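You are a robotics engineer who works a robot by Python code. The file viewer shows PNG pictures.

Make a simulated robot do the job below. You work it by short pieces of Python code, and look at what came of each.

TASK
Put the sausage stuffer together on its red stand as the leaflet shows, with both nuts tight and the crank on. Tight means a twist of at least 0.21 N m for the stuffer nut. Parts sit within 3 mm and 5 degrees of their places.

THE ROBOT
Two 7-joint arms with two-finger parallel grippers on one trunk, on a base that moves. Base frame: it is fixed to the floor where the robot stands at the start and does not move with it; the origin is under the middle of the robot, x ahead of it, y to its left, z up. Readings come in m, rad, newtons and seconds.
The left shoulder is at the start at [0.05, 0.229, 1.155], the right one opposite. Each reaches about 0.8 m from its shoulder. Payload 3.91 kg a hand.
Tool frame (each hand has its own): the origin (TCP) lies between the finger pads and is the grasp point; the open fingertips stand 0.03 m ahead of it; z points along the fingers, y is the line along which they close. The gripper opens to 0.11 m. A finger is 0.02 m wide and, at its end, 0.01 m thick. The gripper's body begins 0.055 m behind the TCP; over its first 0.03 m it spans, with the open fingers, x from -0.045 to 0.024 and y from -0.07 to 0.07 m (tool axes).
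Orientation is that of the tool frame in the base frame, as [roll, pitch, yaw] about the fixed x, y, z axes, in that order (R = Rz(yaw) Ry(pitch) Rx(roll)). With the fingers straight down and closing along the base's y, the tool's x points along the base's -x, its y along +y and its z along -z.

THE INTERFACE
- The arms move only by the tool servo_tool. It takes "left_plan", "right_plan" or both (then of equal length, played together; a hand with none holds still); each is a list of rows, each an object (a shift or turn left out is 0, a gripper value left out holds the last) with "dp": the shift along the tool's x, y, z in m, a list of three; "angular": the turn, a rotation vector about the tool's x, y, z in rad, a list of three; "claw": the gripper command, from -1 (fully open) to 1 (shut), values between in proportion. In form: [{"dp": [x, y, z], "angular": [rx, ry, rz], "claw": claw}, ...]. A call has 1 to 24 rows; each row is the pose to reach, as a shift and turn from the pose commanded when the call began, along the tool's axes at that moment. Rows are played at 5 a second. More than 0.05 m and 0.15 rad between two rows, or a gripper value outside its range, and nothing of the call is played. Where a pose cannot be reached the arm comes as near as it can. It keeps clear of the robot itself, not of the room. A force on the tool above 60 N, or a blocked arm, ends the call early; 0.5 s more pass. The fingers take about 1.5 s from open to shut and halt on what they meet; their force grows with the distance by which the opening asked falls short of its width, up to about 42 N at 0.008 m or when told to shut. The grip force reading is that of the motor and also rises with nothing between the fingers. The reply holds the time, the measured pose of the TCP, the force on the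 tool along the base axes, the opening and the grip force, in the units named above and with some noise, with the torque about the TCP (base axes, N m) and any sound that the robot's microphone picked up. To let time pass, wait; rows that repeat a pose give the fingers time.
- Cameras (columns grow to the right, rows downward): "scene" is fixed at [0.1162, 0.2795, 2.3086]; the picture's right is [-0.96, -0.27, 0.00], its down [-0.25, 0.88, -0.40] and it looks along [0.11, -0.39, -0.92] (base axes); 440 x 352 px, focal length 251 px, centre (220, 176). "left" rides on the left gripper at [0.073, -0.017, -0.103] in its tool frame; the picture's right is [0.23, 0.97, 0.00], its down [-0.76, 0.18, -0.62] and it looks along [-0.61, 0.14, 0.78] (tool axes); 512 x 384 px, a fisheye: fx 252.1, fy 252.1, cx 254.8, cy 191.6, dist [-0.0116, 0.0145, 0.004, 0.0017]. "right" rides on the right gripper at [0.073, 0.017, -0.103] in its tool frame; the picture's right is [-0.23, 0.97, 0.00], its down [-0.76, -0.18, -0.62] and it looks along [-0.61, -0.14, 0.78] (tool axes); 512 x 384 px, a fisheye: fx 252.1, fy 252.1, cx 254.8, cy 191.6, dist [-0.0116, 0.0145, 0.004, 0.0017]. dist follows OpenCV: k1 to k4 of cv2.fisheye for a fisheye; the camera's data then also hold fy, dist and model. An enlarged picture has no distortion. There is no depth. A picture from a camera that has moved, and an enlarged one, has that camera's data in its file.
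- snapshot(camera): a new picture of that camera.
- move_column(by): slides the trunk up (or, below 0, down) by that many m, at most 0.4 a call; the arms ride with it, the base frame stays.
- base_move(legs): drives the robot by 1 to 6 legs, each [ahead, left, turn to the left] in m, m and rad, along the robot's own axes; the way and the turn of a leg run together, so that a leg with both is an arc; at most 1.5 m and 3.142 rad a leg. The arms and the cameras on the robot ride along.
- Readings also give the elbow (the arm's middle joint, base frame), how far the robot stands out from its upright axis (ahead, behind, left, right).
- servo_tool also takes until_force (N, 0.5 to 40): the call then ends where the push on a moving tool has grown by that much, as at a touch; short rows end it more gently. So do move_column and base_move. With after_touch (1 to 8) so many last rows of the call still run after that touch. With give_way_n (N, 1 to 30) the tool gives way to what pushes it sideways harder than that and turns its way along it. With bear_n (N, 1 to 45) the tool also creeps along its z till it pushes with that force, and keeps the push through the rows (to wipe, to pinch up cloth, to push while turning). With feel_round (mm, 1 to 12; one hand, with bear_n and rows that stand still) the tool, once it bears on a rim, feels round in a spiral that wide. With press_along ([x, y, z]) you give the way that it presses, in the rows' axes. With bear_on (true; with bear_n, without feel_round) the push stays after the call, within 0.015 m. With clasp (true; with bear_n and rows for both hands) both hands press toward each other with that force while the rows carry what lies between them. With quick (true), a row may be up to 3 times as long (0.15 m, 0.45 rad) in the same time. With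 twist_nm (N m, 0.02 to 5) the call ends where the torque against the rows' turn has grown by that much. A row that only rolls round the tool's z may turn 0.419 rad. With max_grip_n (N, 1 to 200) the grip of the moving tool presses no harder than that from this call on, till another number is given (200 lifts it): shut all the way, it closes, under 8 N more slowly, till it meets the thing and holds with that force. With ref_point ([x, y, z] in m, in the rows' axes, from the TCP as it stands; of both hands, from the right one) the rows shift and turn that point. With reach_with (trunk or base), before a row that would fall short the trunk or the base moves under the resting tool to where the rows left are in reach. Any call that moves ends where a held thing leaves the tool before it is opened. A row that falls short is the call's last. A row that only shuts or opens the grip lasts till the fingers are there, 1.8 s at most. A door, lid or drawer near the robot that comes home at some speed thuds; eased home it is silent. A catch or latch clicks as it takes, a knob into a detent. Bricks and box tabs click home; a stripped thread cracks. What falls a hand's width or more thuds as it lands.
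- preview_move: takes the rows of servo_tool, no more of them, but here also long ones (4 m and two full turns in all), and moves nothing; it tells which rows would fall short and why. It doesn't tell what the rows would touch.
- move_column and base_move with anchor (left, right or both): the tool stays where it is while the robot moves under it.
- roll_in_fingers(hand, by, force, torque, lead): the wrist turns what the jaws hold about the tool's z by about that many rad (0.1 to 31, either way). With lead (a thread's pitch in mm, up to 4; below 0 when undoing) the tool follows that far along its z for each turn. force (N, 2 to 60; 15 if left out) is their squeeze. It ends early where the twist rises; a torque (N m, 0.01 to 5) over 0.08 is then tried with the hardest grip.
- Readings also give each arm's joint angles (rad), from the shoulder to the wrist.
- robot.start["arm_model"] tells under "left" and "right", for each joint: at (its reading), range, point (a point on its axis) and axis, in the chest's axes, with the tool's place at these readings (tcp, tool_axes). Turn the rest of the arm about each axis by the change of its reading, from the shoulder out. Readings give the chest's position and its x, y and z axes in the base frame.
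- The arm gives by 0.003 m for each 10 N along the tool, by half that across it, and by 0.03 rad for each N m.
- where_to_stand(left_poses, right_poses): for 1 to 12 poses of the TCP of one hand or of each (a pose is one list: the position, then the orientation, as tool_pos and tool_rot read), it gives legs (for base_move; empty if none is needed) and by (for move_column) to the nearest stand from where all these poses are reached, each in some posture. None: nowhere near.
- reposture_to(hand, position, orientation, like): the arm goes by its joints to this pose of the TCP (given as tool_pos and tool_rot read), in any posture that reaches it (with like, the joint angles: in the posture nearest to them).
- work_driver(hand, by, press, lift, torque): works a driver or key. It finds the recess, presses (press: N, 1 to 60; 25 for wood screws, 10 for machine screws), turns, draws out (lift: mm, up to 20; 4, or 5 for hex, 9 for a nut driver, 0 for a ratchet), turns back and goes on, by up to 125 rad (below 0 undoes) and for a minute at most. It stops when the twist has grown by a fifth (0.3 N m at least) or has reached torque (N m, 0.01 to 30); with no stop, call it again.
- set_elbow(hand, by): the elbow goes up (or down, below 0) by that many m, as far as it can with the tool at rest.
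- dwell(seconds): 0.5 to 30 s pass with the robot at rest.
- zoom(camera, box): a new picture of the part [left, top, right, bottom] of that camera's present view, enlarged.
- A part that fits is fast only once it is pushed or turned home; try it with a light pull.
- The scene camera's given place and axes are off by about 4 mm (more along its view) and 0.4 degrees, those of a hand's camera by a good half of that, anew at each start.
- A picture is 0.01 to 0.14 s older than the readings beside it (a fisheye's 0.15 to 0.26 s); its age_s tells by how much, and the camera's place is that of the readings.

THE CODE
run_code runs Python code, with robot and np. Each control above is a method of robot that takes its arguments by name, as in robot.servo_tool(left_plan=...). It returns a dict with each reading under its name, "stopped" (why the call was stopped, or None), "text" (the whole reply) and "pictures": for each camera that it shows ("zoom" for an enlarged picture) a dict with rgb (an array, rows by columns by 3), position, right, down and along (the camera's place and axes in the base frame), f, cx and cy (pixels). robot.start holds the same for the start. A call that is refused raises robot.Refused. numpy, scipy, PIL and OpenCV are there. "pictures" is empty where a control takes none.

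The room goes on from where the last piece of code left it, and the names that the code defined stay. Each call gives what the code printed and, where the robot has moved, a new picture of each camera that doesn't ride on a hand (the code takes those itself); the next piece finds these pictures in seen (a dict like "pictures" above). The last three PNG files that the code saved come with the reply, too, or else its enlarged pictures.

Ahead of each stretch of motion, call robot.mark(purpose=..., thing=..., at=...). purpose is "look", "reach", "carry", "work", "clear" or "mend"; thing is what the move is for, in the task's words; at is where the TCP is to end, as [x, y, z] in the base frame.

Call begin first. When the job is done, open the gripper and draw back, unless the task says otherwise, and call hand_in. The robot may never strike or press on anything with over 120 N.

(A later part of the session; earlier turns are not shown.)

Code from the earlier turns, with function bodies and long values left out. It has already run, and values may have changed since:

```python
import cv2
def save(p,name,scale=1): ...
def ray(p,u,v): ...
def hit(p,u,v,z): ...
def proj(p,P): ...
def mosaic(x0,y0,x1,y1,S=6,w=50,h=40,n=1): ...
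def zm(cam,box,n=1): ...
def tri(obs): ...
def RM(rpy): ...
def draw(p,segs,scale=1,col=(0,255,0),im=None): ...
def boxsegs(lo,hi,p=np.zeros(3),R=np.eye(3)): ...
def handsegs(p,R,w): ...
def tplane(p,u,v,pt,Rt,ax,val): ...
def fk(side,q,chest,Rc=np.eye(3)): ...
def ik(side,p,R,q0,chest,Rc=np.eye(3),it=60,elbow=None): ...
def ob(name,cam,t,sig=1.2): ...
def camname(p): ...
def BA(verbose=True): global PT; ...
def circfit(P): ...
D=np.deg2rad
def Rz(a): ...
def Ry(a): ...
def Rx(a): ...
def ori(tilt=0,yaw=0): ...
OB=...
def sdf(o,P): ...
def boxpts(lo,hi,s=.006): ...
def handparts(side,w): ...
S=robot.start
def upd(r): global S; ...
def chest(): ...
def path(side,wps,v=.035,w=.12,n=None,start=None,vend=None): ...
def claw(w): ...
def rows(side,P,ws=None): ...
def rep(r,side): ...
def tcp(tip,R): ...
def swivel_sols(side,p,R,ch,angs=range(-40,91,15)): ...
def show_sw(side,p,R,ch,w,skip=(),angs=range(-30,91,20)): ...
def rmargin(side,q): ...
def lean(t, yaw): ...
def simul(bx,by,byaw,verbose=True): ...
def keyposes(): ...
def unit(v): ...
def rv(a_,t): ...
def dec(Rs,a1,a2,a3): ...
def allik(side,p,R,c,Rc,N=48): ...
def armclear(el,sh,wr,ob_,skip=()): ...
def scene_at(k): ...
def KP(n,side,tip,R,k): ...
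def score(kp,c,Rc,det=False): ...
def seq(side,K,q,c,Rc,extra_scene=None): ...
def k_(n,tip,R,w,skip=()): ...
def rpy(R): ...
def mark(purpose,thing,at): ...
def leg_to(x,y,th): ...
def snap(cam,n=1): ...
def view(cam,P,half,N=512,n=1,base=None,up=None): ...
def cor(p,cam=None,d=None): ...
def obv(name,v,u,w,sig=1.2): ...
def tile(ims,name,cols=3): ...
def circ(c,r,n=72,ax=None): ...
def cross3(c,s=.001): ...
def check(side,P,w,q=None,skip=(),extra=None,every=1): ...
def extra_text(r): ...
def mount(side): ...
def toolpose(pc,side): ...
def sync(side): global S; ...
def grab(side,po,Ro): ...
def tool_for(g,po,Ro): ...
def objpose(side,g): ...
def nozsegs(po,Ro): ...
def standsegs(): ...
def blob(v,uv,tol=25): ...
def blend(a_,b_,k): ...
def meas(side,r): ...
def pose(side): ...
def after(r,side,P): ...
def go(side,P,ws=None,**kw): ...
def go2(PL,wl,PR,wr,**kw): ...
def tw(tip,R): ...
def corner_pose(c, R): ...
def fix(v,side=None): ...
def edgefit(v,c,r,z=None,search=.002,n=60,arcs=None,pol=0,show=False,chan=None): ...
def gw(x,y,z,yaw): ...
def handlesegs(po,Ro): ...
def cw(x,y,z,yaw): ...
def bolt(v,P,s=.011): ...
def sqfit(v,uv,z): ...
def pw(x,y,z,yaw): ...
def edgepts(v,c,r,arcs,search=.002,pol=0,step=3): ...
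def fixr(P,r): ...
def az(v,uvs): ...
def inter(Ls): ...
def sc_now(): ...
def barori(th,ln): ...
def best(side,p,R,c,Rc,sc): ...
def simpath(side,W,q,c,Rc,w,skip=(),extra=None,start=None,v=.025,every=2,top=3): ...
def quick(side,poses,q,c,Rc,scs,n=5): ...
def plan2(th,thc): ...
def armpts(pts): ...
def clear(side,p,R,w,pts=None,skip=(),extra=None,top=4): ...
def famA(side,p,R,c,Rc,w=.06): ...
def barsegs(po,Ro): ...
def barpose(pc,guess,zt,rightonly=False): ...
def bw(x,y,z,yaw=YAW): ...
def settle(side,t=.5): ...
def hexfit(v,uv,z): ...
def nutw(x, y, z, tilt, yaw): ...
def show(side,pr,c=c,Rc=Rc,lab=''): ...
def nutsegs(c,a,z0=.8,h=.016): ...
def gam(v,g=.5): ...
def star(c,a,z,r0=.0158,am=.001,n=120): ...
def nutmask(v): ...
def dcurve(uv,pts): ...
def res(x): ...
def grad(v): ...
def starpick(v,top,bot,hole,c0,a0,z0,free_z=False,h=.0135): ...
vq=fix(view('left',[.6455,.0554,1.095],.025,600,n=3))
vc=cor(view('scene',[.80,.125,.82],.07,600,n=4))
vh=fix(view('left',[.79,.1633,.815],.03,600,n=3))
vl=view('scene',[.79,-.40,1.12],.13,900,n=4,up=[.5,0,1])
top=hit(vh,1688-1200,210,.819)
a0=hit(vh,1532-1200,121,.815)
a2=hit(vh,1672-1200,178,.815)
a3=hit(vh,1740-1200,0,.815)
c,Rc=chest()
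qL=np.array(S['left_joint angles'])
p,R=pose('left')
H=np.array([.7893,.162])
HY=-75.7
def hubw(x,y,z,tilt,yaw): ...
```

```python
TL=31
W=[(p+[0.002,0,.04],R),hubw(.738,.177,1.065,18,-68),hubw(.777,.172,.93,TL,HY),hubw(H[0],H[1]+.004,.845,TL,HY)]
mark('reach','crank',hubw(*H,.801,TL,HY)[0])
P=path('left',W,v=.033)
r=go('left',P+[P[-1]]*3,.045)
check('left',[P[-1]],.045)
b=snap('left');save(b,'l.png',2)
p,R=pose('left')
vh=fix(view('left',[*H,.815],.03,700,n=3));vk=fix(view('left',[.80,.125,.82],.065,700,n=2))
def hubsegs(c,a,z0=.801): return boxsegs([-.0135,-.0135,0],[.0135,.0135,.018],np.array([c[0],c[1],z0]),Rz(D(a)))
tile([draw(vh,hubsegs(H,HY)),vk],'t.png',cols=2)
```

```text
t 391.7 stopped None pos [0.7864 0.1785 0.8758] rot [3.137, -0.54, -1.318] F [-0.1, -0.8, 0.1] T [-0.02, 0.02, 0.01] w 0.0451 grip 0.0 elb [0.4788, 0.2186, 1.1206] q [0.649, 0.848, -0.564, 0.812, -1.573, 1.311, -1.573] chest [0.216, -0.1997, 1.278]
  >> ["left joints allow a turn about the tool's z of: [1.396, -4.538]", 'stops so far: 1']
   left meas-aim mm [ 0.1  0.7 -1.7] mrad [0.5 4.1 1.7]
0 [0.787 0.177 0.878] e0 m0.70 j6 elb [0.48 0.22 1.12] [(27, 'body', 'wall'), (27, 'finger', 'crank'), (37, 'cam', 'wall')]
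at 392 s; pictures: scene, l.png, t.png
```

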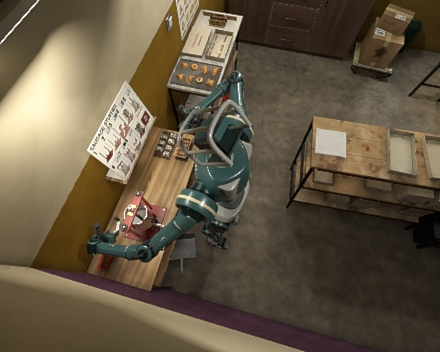

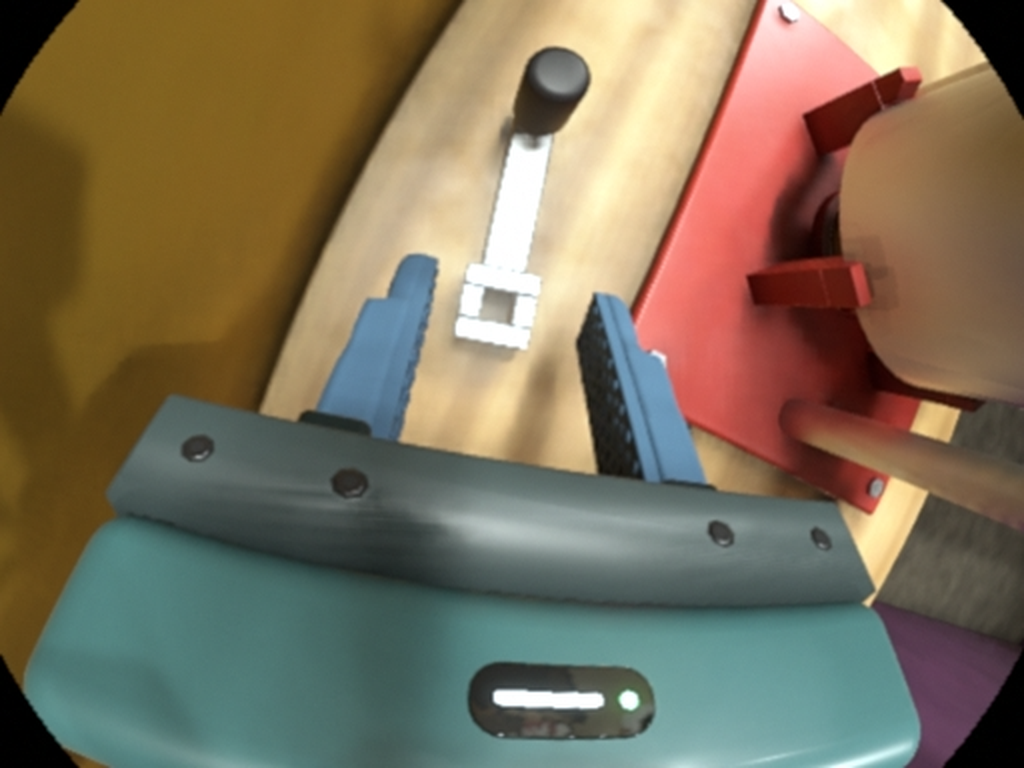

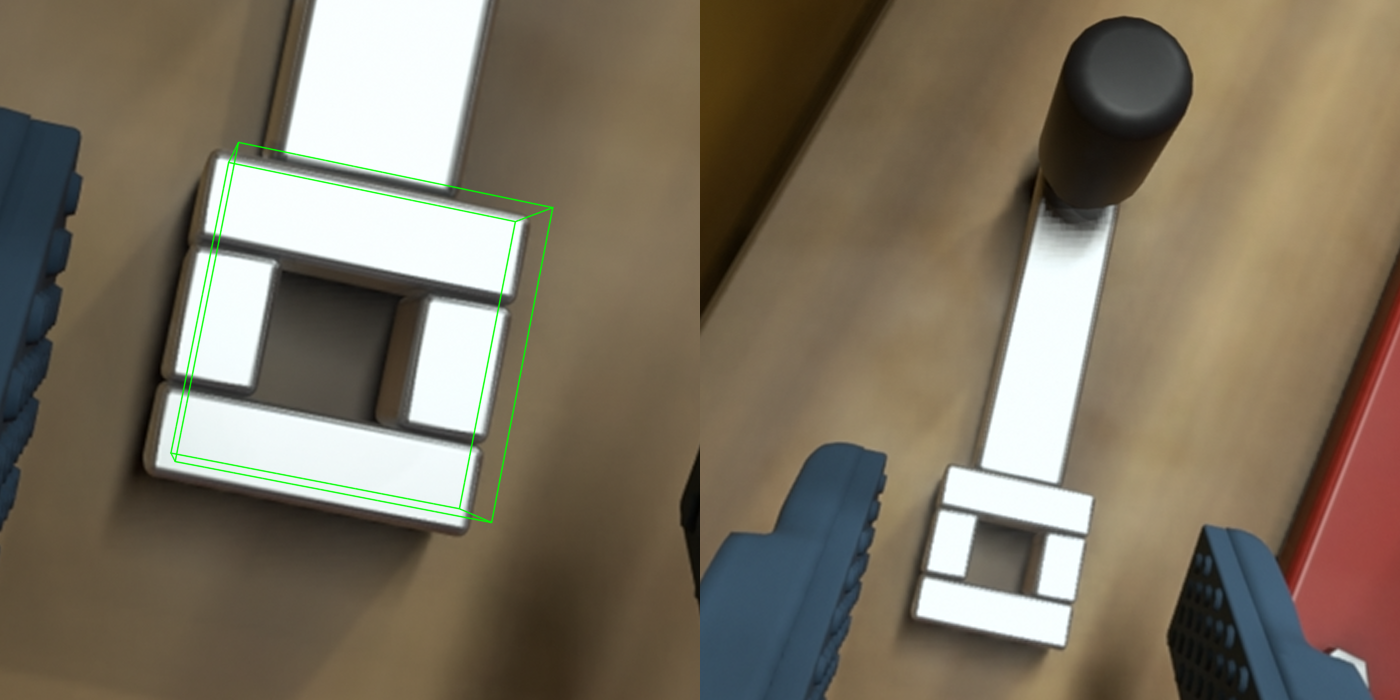

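```python
hc,ha,hs=sqfit(vh,[(213,149),(533,215),(467,537),(150,474)],.8185);print(hc,ha,hs)
print(sqfit(vh,[(282,267),(418,295),(394,424),(254,394)],.8185))
H=hc[:2];HY=ha-90
assert abs(HY+75.7)<2
Wg=[hubw(H[0]-.0005,H[1]+.002,.822,TL,HY),hubw(*H,.8025,TL,HY)]
q,_=simpath('left',Wg,np.array(S['left_joint angles']),*chest(),.044,every=2,skip=['crank'])
mark('reach','crank',Wg[-1][0])
P=path('left',Wg,v=.016)
r=go('left',P+[P[-1]]*2,[.044]*(len(P)+1)+[0])
p,R=pose('left')
vh=fix(view('left',[*H,.815],.03,700,n=3))
tile([vh,draw(vh,hubsegs(H,HY)+handsegs(p,R,r['left_width'])[:24])],'t.png',cols=2)
```

```text
[0.7906 0.1636 0.8185] 14.13813541164106 [0.0275 0.0277 0.0271 0.0275]
(array([0.7909, 0.1639, 0.8185]), np.float64(13.82690244527527), array([0.0117, 0.011 , 0.012 , 0.0108]))
0 [0.787 0.177 0.87 ] e0 m0.70 j6 [0.48 0.21 1.12] [(27, 'body', 'wall'), (32, 'finger', 'plate'), (37, 'cam', 'wall')] (52, 'fore', 'barP')
2 [0.788 0.175 0.841] e0 m0.57 j4 [0.49 0.2  1.11] [(15, 'finger', 'plate'), (26, 'body', 'wall'), (36, 'cam', 'wall')] (40, 'fore', 'barP')
3 [0.788 0.174 0.835] e0 m0.54 j4 [0.5  0.19 1.11] [(15, 'finger', 'plate'), (26, 'body', 'wall'), (35, 'finger', 'frame')] (37, 'fore', 'barP')
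t 393.8 stopped None pos [0.7863 0.1734 0.8348] rot [-3.141, -0.54, -1.319] F [0.0, -0.7, 0.0] T [-0.02, -0.02, 0.01] w 0.0273 grip 41.7 elb [0.4935, 0.1934, 1.1057] q [0.696, 0.745, -0.586, 0.592, -1.585, 1.265, -1.714] chest [0.216, -0.1997, 1.278]
  >> ["left joints allow a turn about the tool's z of: [1.222, -4.712]", 'stops so far: 1']
   left meas-aim mm [-1.1 -0.4 -0.4] mrad [0.9 2.1 5.1]
at 394 s; pictures: scene, t.png
```

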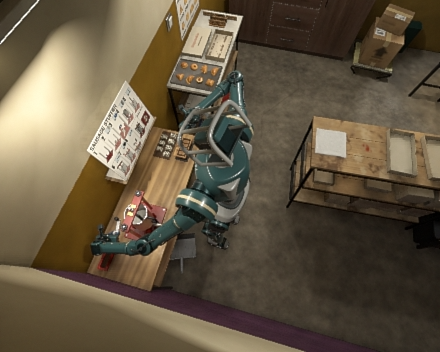

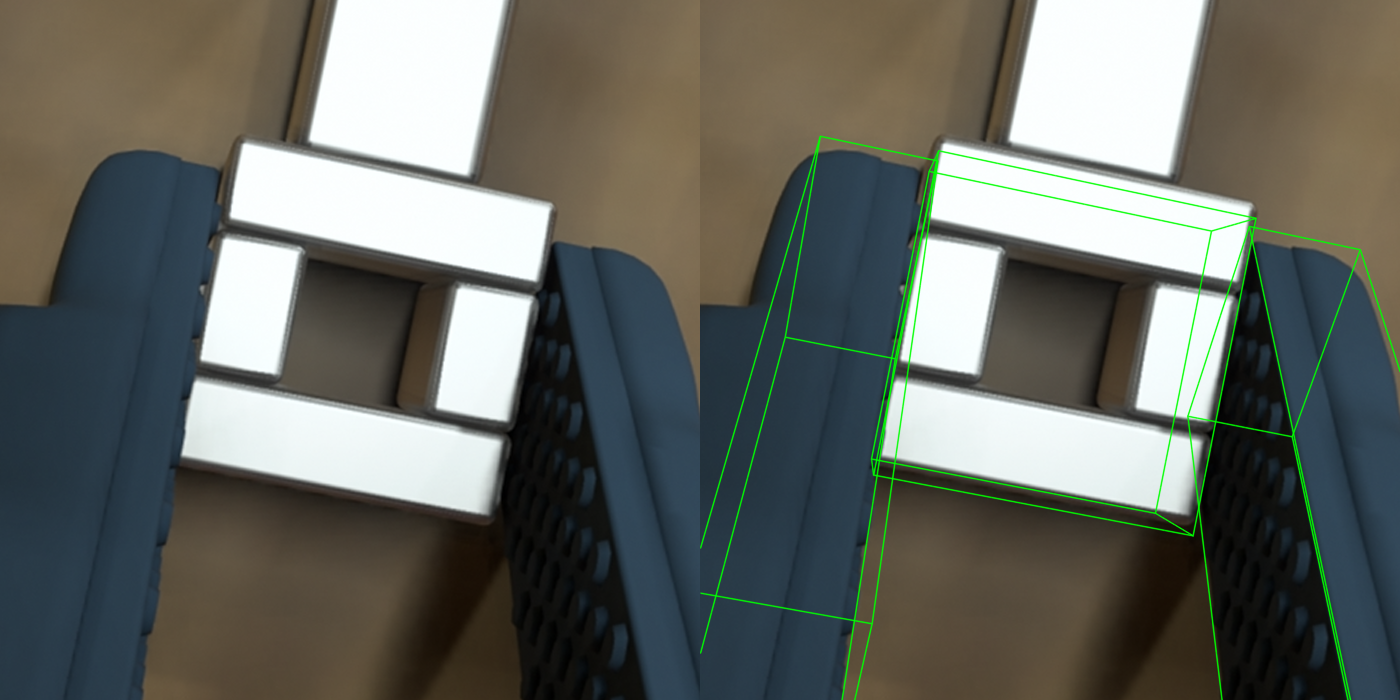

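```python
hc,ha,hs=sqfit(vh,[(237,135),(558,202),(492,525),(171,458)],.8185);print(hc,ha,hs)
gC=grab('left',[hc[0],hc[1],.801],Rz(D(ha-90)));print(gC[0])
crk=np.vstack([boxpts([-.0135,-.0135,0],[.0135,.0135,.018]),boxpts([.0135,-.008,0],[.088,.008,.014]),boxpts([.066,-.011,.01],[.088,.011,.053])])
ex=gC[0]+crk@gC[1].T
def cw(x,y,z,yaw): return tool_for(gC,[x,y,z],Rz(D(yaw)))
CY=-88.3
Wc=[cw(hc[0]-.002,hc[1]+.001,.86,ha-90),cw(.777,.162,1.0,ha-90-2),cw(.725,.12,1.122,-83),cw(.6455,.0554,1.122,CY)]
q,P=simpath('left',Wc,np.array(S['left_joint angles']),*chest(),.028,every=2,skip=['crank','knob'],extra=ex,v=.033);print(np.round(q,2))
print(robot.preview_move(left_plan=rows('left',Wc))['text'])
```

```text
[0.7911 0.1625 0.8185] 13.824841492205364 [0.0274 0.0276 0.0273 0.027 ]
[-0.0073 -0.0006  0.0355]
0 [0.787 0.174 0.848] e0 m0.62 j4 [0.49 0.2  1.11] [(14, 'load', 'table'), (24, 'finger', 'plate'), (26, 'body', 'wall')] (44, 'fore', 'barP')
2 [0.785 0.175 0.911] e0 m0.66 j6 [0.47 0.23 1.13] [(29, 'body', 'wall'), (39, 'cam', 'wall'), (45, 'load', 'wall')] (66, 'fore', 'barP')
4 [0.78  0.175 0.977] e0 m0.57 j6 [0.46 0.26 1.15] [(33, 'body', 'wall'), (43, 'cam', 'wall'), (51, 'load', 'wall')] (91, 'fore', 'nutL')
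6 [0.773 0.173 1.041] e0 m0.47 j6 [0.45 0.27 1.18] [(40, 'body', 'wall'), (51, 'cam', 'wall'), (57, 'body', 'barP')] (80, 'elbow', 'wallL')
8 [0.753 0.158 1.115] e0 m0.34 j6 [0.45 0.28 1.2 ] [(59, 'body', 'wall'), (67, 'finger', 'barP'), (67, 'finger', 'nutL')] (69, 'elbow', 'wallL')
10 [0.723 0.132 1.156] e0 m0.31 j6 [0.44 0.29 1.21] [(59, 'elbow', 'wallL'), (60, 'finger', 'nutL'), (63, 'load', 'nutL')] (59, 'elbow', 'wallL')
12 [0.677 0.094 1.156] e0 m0.42 j6 [0.41 0.31 1.23] [(20, 'load', 'spindle'), (26, 'finger', 'spindle'), (43, 'elbow', 'wallL')] (43, 'elbow', 'wallL')
14 [0.644 0.067 1.156] e0 m0.51 j6 [0.39 0.31 1.24] [(13, 'load', 'spindle'), (17, 'finger', 'spindle'), (35, 'elbow', 'wallL')] (35, 'elbow', 'wallL')
[ 0.57  1.42 -0.35  1.96 -1.18  1.49 -0.89]
every row is in reach
at 394 s; pictures: scene
```

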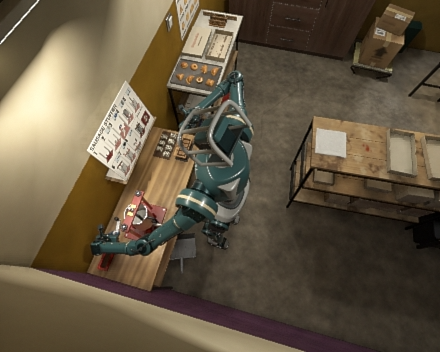

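```python
mark('carry','crank',cw(.6455,.0554,1.083,CY)[0])
P=path('left',Wc,v=.03)
r=go('left',P+[P[-1]]*3,0)
b=snap('left');save(b,'l.png',2)
po,Ro=objpose('left',gC)
vh=fix(view('left',po+[0,0,.01],.022,700,n=3))
sq=boxsegs([-.00515,-.00515,0],[.00515,.00515,.025],np.array([.6455,.0554,1.083]),Rz(D(1.7)))
tile([vh,draw(vh,boxsegs([-.0135,-.0135,0],[.0135,.0135,.0175],po,Ro)+sq)],'t.png',cols=2)
```

```text
t 397.9 stopped None pos [0.6436 0.0674 1.1569] rot [3.14, -0.544, -1.531] F [-0.1, 0.3, -0.9] T [0.03, 0.0, -0.02] w 0.0273 grip 42.1 elb [0.3906, 0.3134, 1.2478] q [0.555, 1.435, -0.337, 1.969, -1.164, 1.482, -0.888] chest [0.2161, -0.1997, 1.2785]
  >> ["left joints allow a turn about the tool's z of: [2.094, -3.84]", 'stops so far: 1']
   left meas-aim mm [-1.   0.6  0.4] mrad [-2.6  1.   2.4]
at 398 s; pictures: scene, l.png, t.png
```

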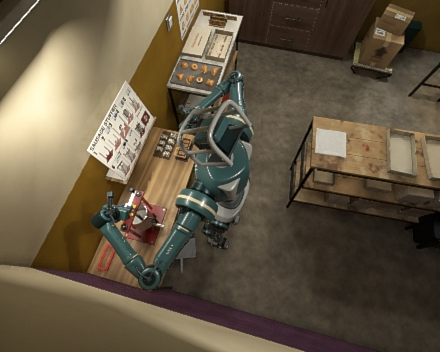

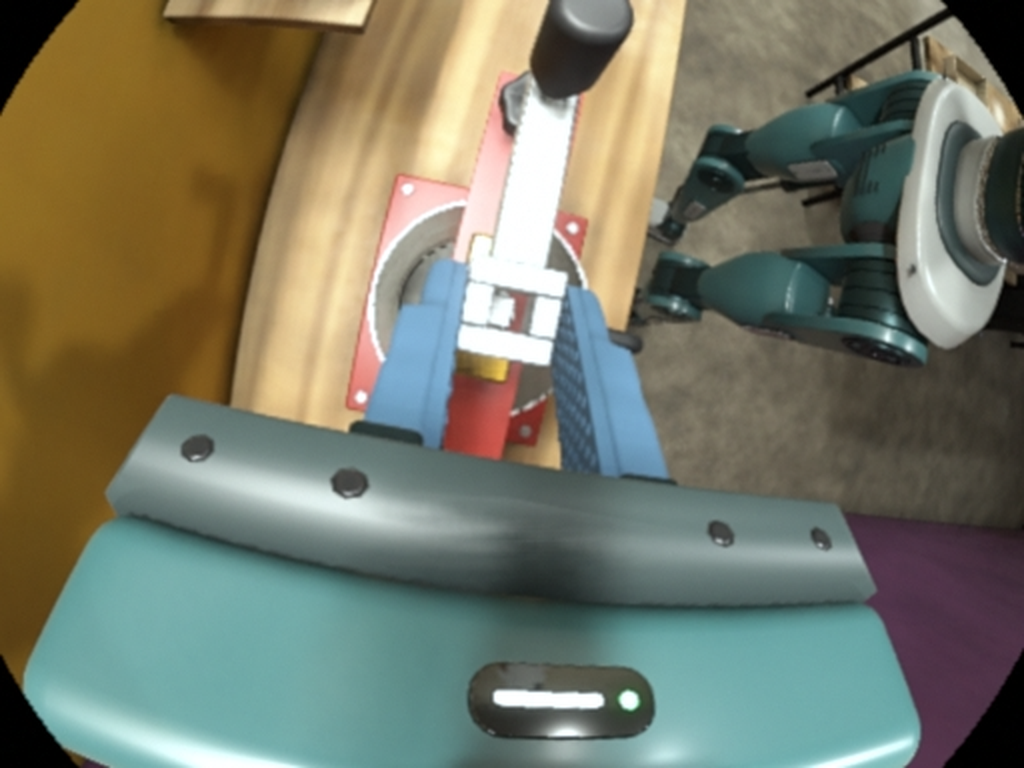

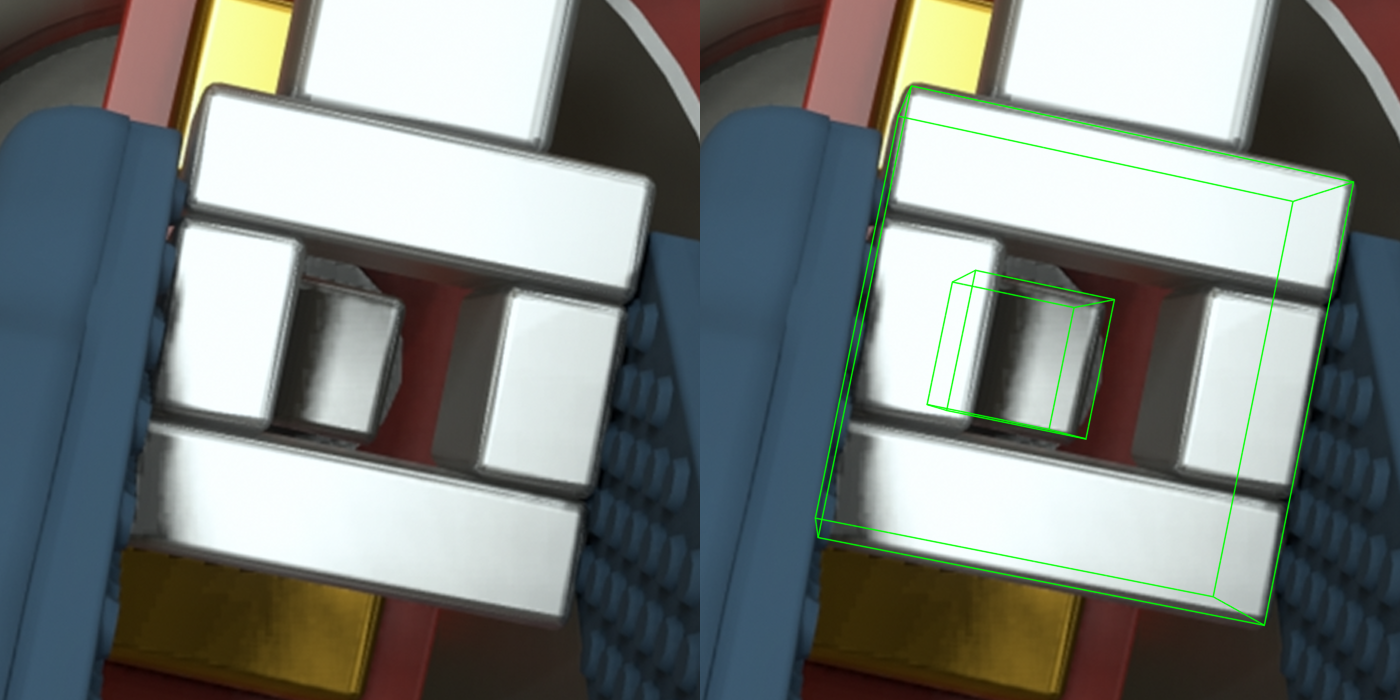

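```python
a,b_=hit(vh,403,300,1.107),hit(vh,374,441,1.107);e=unit(b_-a);nrm=np.array([e[1],-e[0],0]);ctr=(a+b_)/2+nrm*.0052
print(a,b_,np.linalg.norm(a-b_),ctr,po,np.degrees(np.arctan2(e[1],e[0])))
assert np.linalg.norm(ctr[:2]-[.6455,.0554])<.003
P=path('left',[cw(ctr[0],ctr[1],1.1095,CY)],v=.007)
r=go('left',P+[P[-1]]*2,0)
po,Ro=objpose('left',gC)
vh=fix(view('left',po+[0,0,.005],.015,700,n=3))
sq=boxsegs([-.00515,-.00515,0],[.00515,.00515,.024],np.array([ctr[0],ctr[1],1.083]),Rz(D(1.7)))
tile([vh,draw(vh,boxsegs([-.0057,-.0057,0],[.0057,.0057,.0175],po,Ro)+sq)],'t.png',cols=2)
```

```text
[0.6411 0.0503 1.107 ] [0.6408 0.0608 1.107 ] 0.010481208430968357 [0.6462 0.0557 1.107 ] [0.6451 0.0556 1.1222] 91.63387570359068
t 399.2 stopped None pos [0.6453 0.068  1.1449] rot [3.139, -0.544, -1.531] F [-0.5, 0.0, -0.6] T [0.06, 0.01, -0.01] w 0.0273 grip 41.7 elb [0.3886, 0.314, 1.2431] q [0.525, 1.436, -0.349, 1.962, -1.178, 1.45, -0.913] chest [0.216, -0.1997, 1.2785]
  >> ["left joints allow a turn about the tool's z of: [2.094, -3.84]", 'stops so far: 1']
   left meas-aim mm [0.4 0.8 0.5] mrad [-3.   1.9  2.1]
at 399 s; pictures: scene, t.png
```

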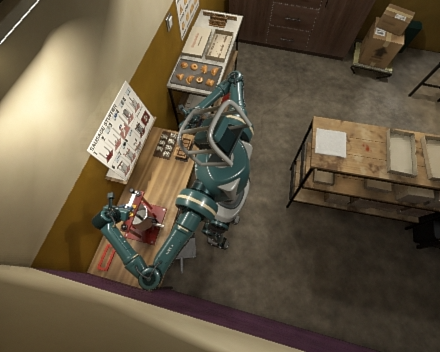

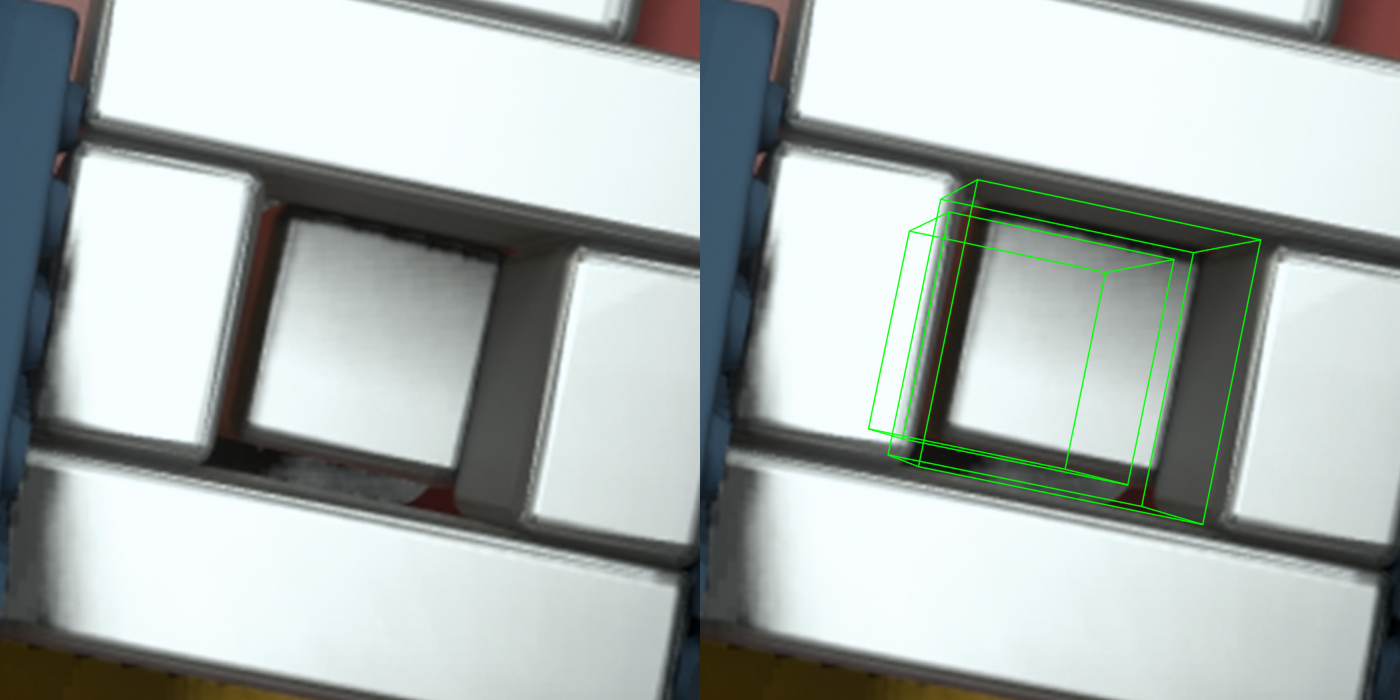

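```python
ctr=hit(vh,367.5,345.5,1.107);print(ctr,po)
mark('work','crank',cw(ctr[0],ctr[1],1.083,CY)[0])
Ps=[cw(ctr[0],ctr[1],z,CY) for z in(1.1095,1.109,1.107,1.104,1.100,1.095,1.090,1.086,1.083,1.080,1.077)]
r=go('left',Ps,0,until_force=6)
po,Ro=objpose('left',gC);print('hub bottom',po,rpy(Ro))
vh=fix(view('left',po+[0,0,.012],.022,700,n=3));v3=cor(view('scene',[.6455,.03,1.09],.08,700,n=3))
tile([vh,v3],'t.png',cols=2)
```

```text
[0.6449 0.0553 1.107 ] [0.6463 0.0559 1.1097]
t 401.6 stopped stopped in row 10 (left hand): the force on the tool changed by as much as was asked; the commanded pose now lies on the row's line, as far along as the tool got pos [0.6438 0.0669 1.123 ] rot [-3.141, -0.544, -1.531] F [0.4, 0.6, -0.1] T [0.01, 0.0, -0.01] w 0.0273 grip 41.9 elb [0.3812, 0.3159, 1.2451] q [0.464, 1.456, -0.368, 1.974, -1.19, 1.377, -0.946] chest [0.2158, -0.1998, 1.2784]
  >> ["left joints allow a turn about the tool's z of: [2.094, -3.84]", 'stops so far: 1', "stopped in row 10 (left hand): the force on the tool changed by as much as was asked; the commanded pose now lies on the row's line, as far along as the tool got"]
   left meas-aim mm [-0.  -0.  12.1] mrad [-2.4 -0.5  2.9]
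hub bottom [0.645  0.0552 1.0892] [0.0004330732262008974, -0.0023895689206967496, -1.5382664344145662]
at 402 s; pictures: scene, t.png
```

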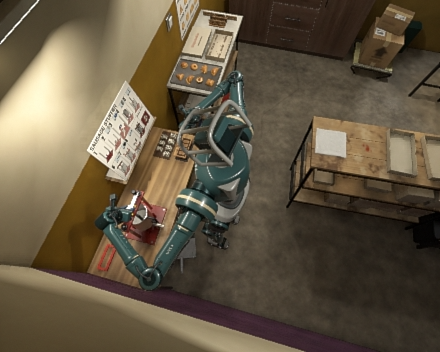

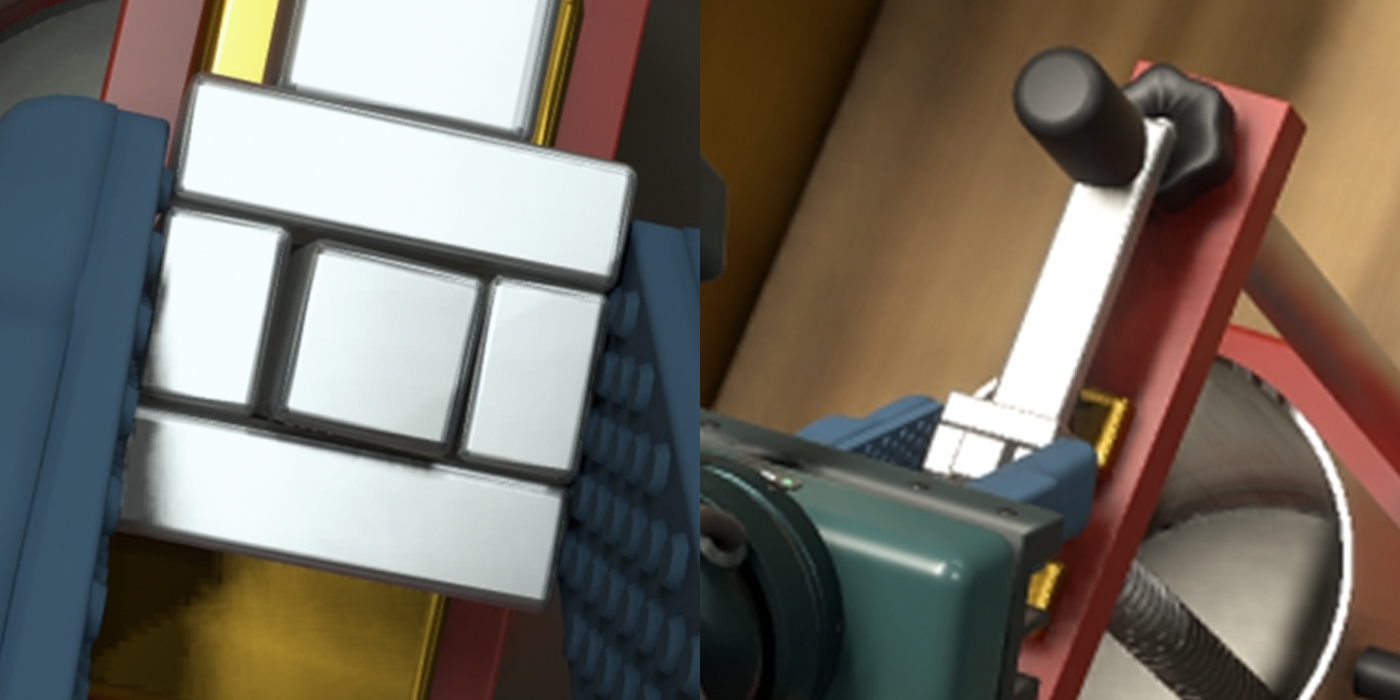

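```python
print(vq['position'])
for tp_,bt in(((333,337),(208,258)),((449,280),(318,211))):
    a=hit(vq,*tp_,1.108);best=min(((np.linalg.norm((hit(vq,*bt,z)-a)[:2]),z) for z in np.arange(1.075,1.095,.0002)));print(a,best)
print(PT['spindle_sh'],PT['pistonbase'])
vs=cor(view('scene',[.6455,.0554,1.095],.03,700,n=6));vl=fix(view('left',[.645,.0552,1.107],.012,700,n=4))
tile([vs,vl],'t.png',cols=2)
```

```text
[0.7015 0.099  1.2009]
[0.648 0.06  1.108] (np.float64(0.0002654125888037721), np.float64(1.0859999999999987))
[0.6481 0.0495 1.108 ] (np.float64(3.0698550464325675e-05), np.float64(1.0869999999999986))
[0.609  0.273  1.0184] [0.6089 0.2731 0.8274]
at 402 s; pictures: t.png
```

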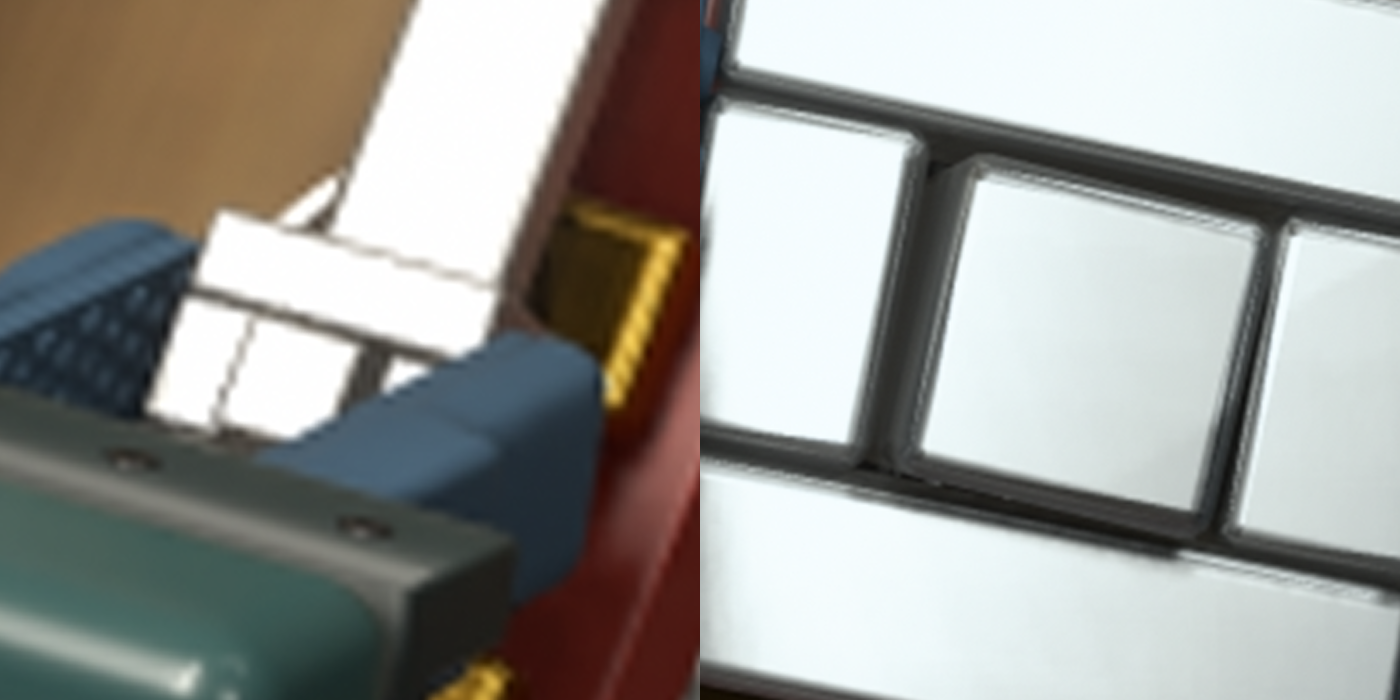

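```python
p,R=pose('left')
mark('work','crank',p-[0,0,.002])
Ps=[(p-[0,0,dz],R) for dz in(.002,.004,.0055,.007,.008,.009)]
r=go('left',Ps,0,until_force=14);print(r.get('left_mean force'))
po,Ro=objpose('left',gC);print('hub bottom',po,np.degrees(rpy(Ro)))
vl2=fix(view('left',[.645,.0552,1.107],.012,700,n=4))
tile([vl,vl2],'t.png',cols=2)
```

```text
t 403.4 stopped stopped in row 6 (left hand): the force on the tool changed by as much as was asked; the commanded pose now lies on the row's line, as far along as the tool got pos [0.6442 0.0674 1.1229] rot [-3.137, -0.546, -1.532] F [0.3, 0.9, 1.5] T [0.05, 0.06, -0.03] w 0.0273 grip 41.8 elb [0.382, 0.3153, 1.2513] q [0.457, 1.464, -0.368, 1.974, -1.183, 1.365, -0.955] chest [0.2159, -0.1998, 1.2784]
  >> ["left joints allow a turn about the tool's z of: [2.094, -3.84]", 'stops so far: 1', "stopped in row 6 (left hand): the force on the tool changed by as much as was asked; the commanded pose now lies on the row's line, as far along as the tool got"]
   left meas-aim mm [0.4 0.6 9. ] mrad [-3.  -3.5  0.8]
None
hub bottom [0.6455 0.0557 1.0892] [  0.2177  -0.3143 -88.093 ]
at 403 s; pictures: scene, t.png
```

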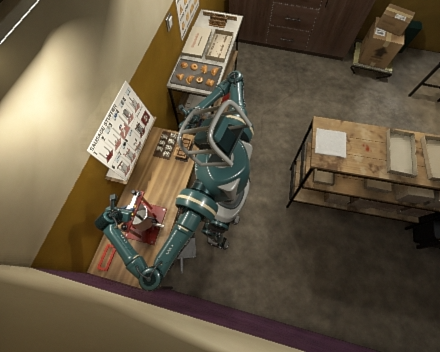

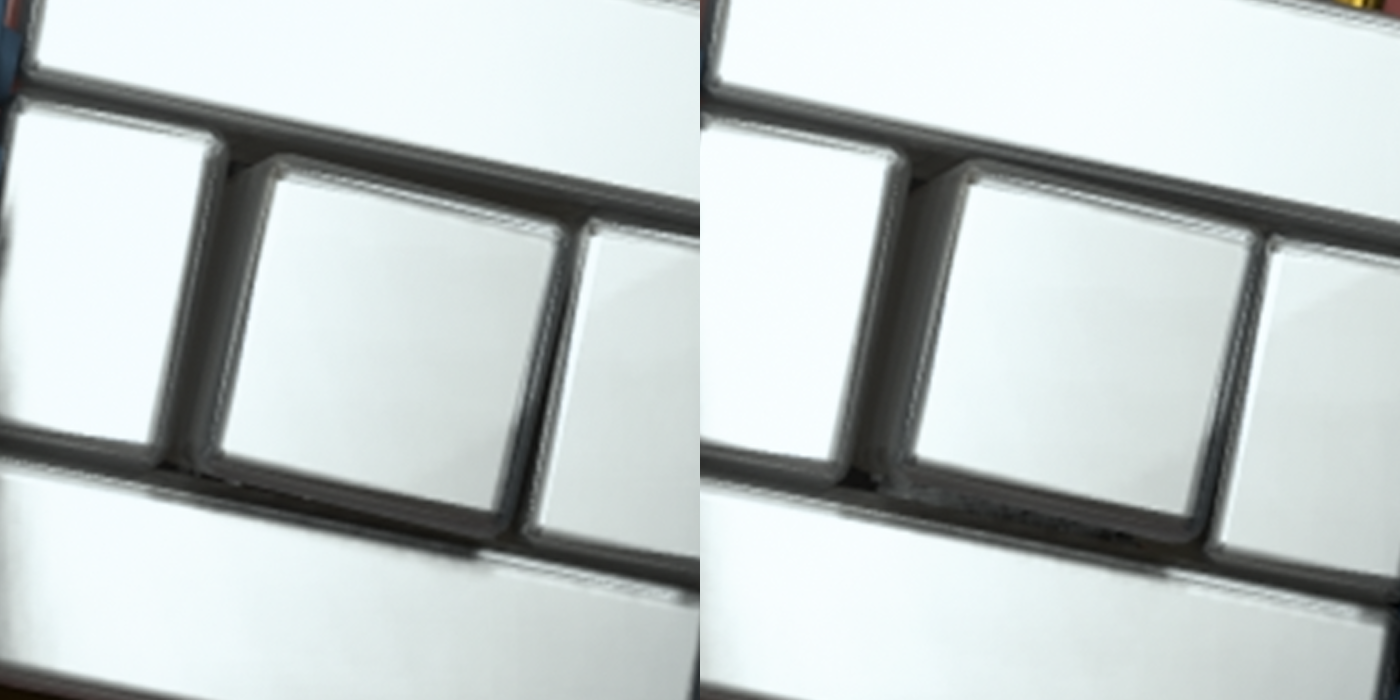

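```python
p,R=pose('left')
Wz=[(p+[0,.012,.045],R),(np.array([.615,.085,1.21]),ori(29,-84)),(np.array([.56,.07,1.235]),ori(28,-72))]
q,P=simpath('left',Wz,np.array(S['left_joint angles']),*chest(),.05,every=2,skip=['crank','knob'],v=.028);print(np.round(q,2))
pv=robot.preview_move(left_plan=rows('left',Wz));print(pv['text'])
assert 'every row' in pv['text']
mark('clear','crank',Wz[-1][0])
P=[(p,R)]*3+path('left',Wz,v=.028)
r=go('left',P+[P[-1]],[.05]*6+[.07]*(len(P)-5))
b=snap('left');save(b,'l.png',2)
v3=cor(view('scene',[.6455,.0554,1.02],.16,900,n=4));vl=fix(view('left',[.6455,.04,1.09],.12,900,n=3))
tile([v3,vl],'t.png',cols=2)
```

```text
0 [0.644 0.071 1.134] e0 m0.55 j4 [0.38 0.32 1.25] [(16, 'finger', 'spindle'), (29, 'finger', 'brassP'), (32, 'elbow', 'wallL')] (32, 'elbow', 'wallL')
2 [0.642 0.081 1.178] e0 m0.48 j6 [0.38 0.32 1.26] [(32, 'elbow', 'wallL'), (44, 'finger', 'spindle'), (49, 'upper', 'wallL')] (32, 'elbow', 'wallL')
4 [0.608 0.085 1.215] e0 m0.46 j4 [0.34 0.32 1.33] [(26, 'elbow', 'wallL'), (43, 'upper', 'wallL'), (66, 'fore', 'wallL')] (26, 'elbow', 'wallL')
6 [0.568 0.073 1.233] e0 m0.29 j4 [0.29 0.31 1.38] [(36, 'elbow', 'wallL'), (53, 'upper', 'wallL'), (78, 'fore', 'wallL')] (36, 'elbow', 'wallL')
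7 [0.56  0.07  1.235] e0 m0.25 j4 [0.28 0.31 1.38] [(38, 'elbow', 'wallL'), (55, 'upper', 'wallL'), (81, 'fore', 'wallL')] (38, 'elbow', 'wallL')
[ 0.73  2.01 -0.44  2.26 -0.81  1.23 -0.7 ]
every row is in reach
t 406.2 stopped None pos [0.5625 0.0684 1.2361] rot [-3.137, -0.479, -1.26] F [0.1, -0.4, 0.1] T [-0.02, 0.01, -0.02] w 0.0696 grip 0.1 elb [0.2792, 0.3118, 1.3746] q [0.744, 1.981, -0.431, 2.264, -0.831, 1.253, -0.665] chest [0.216, -0.1997, 1.2785]
  >> ["left joints allow a turn about the tool's z of: [2.443, -4.189]", 'stops so far: 1']
   left meas-aim mm [ 1.6 -1.3  1.8] mrad [10.7 -1.  -1.1]
at 406 s; pictures: scene, l.png, t.png
```

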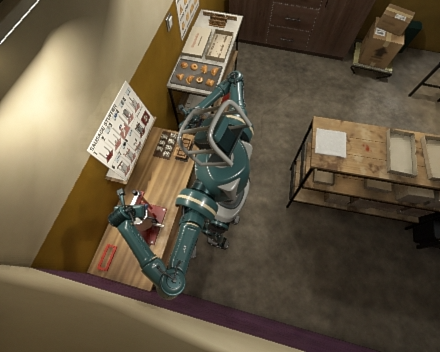

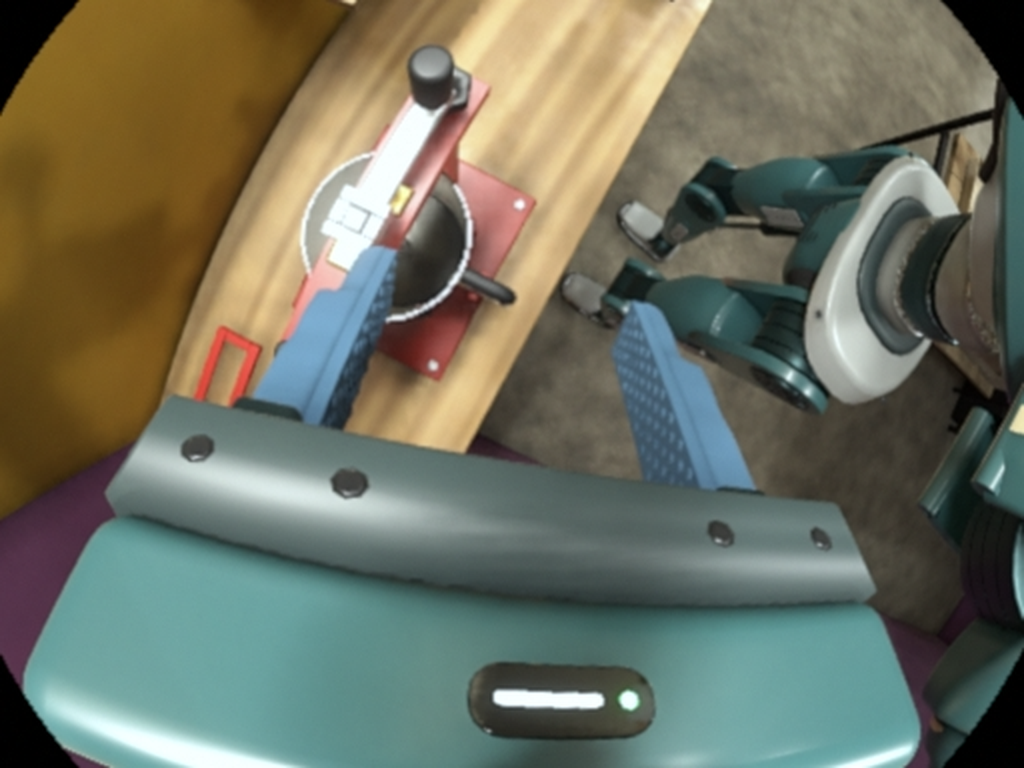

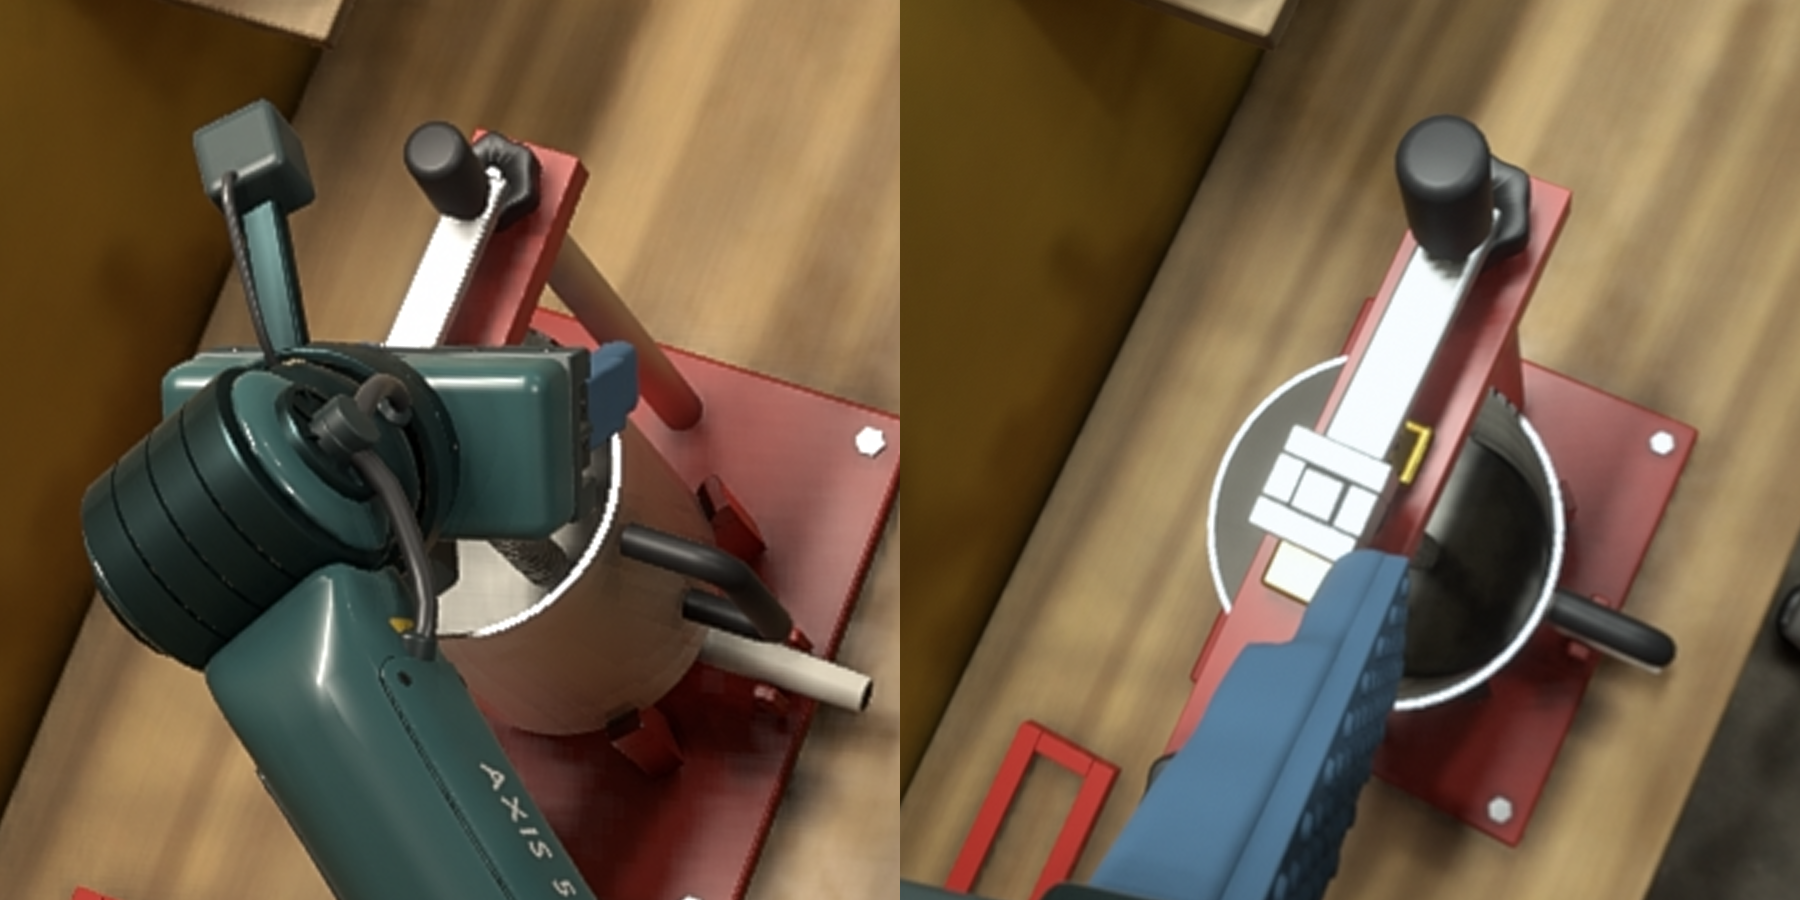

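```python
vk=fix(view('left',[.648,-.022,1.13],.03,600,n=3));vs=cor(view('scene',[.648,-.022,1.12],.04,600,n=6));vh=fix(view('left',[.6455,.0554,1.107],.025,600,n=3))
kn=[circ([.6478,-.0218,1.141],.011),circ([.6478,-.0218,1.141],.008)]
tile([draw(vk,kn),draw(vs,kn),vh],'t.png')
s0=np.asarray(robot.start['pictures']['scene']['rgb']).astype(np.uint8);s1=snap('scene',3)['rgb']
tile([cv2.resize(s[20:300,70:260],None,fx=4,fy=4,interpolation=cv2.INTER_CUBIC) for s in(s0,s1)],'a.png',cols=2)
print('handle',hit(vl,1655-900,648,.99),'tube tip',hit(v3,866,692,.824))
```

```text
handle [0.5445 0.05   0.99  ] tube tip [0.5282 0.0512 0.824 ]
at 406 s; pictures: t.png, a.png
```

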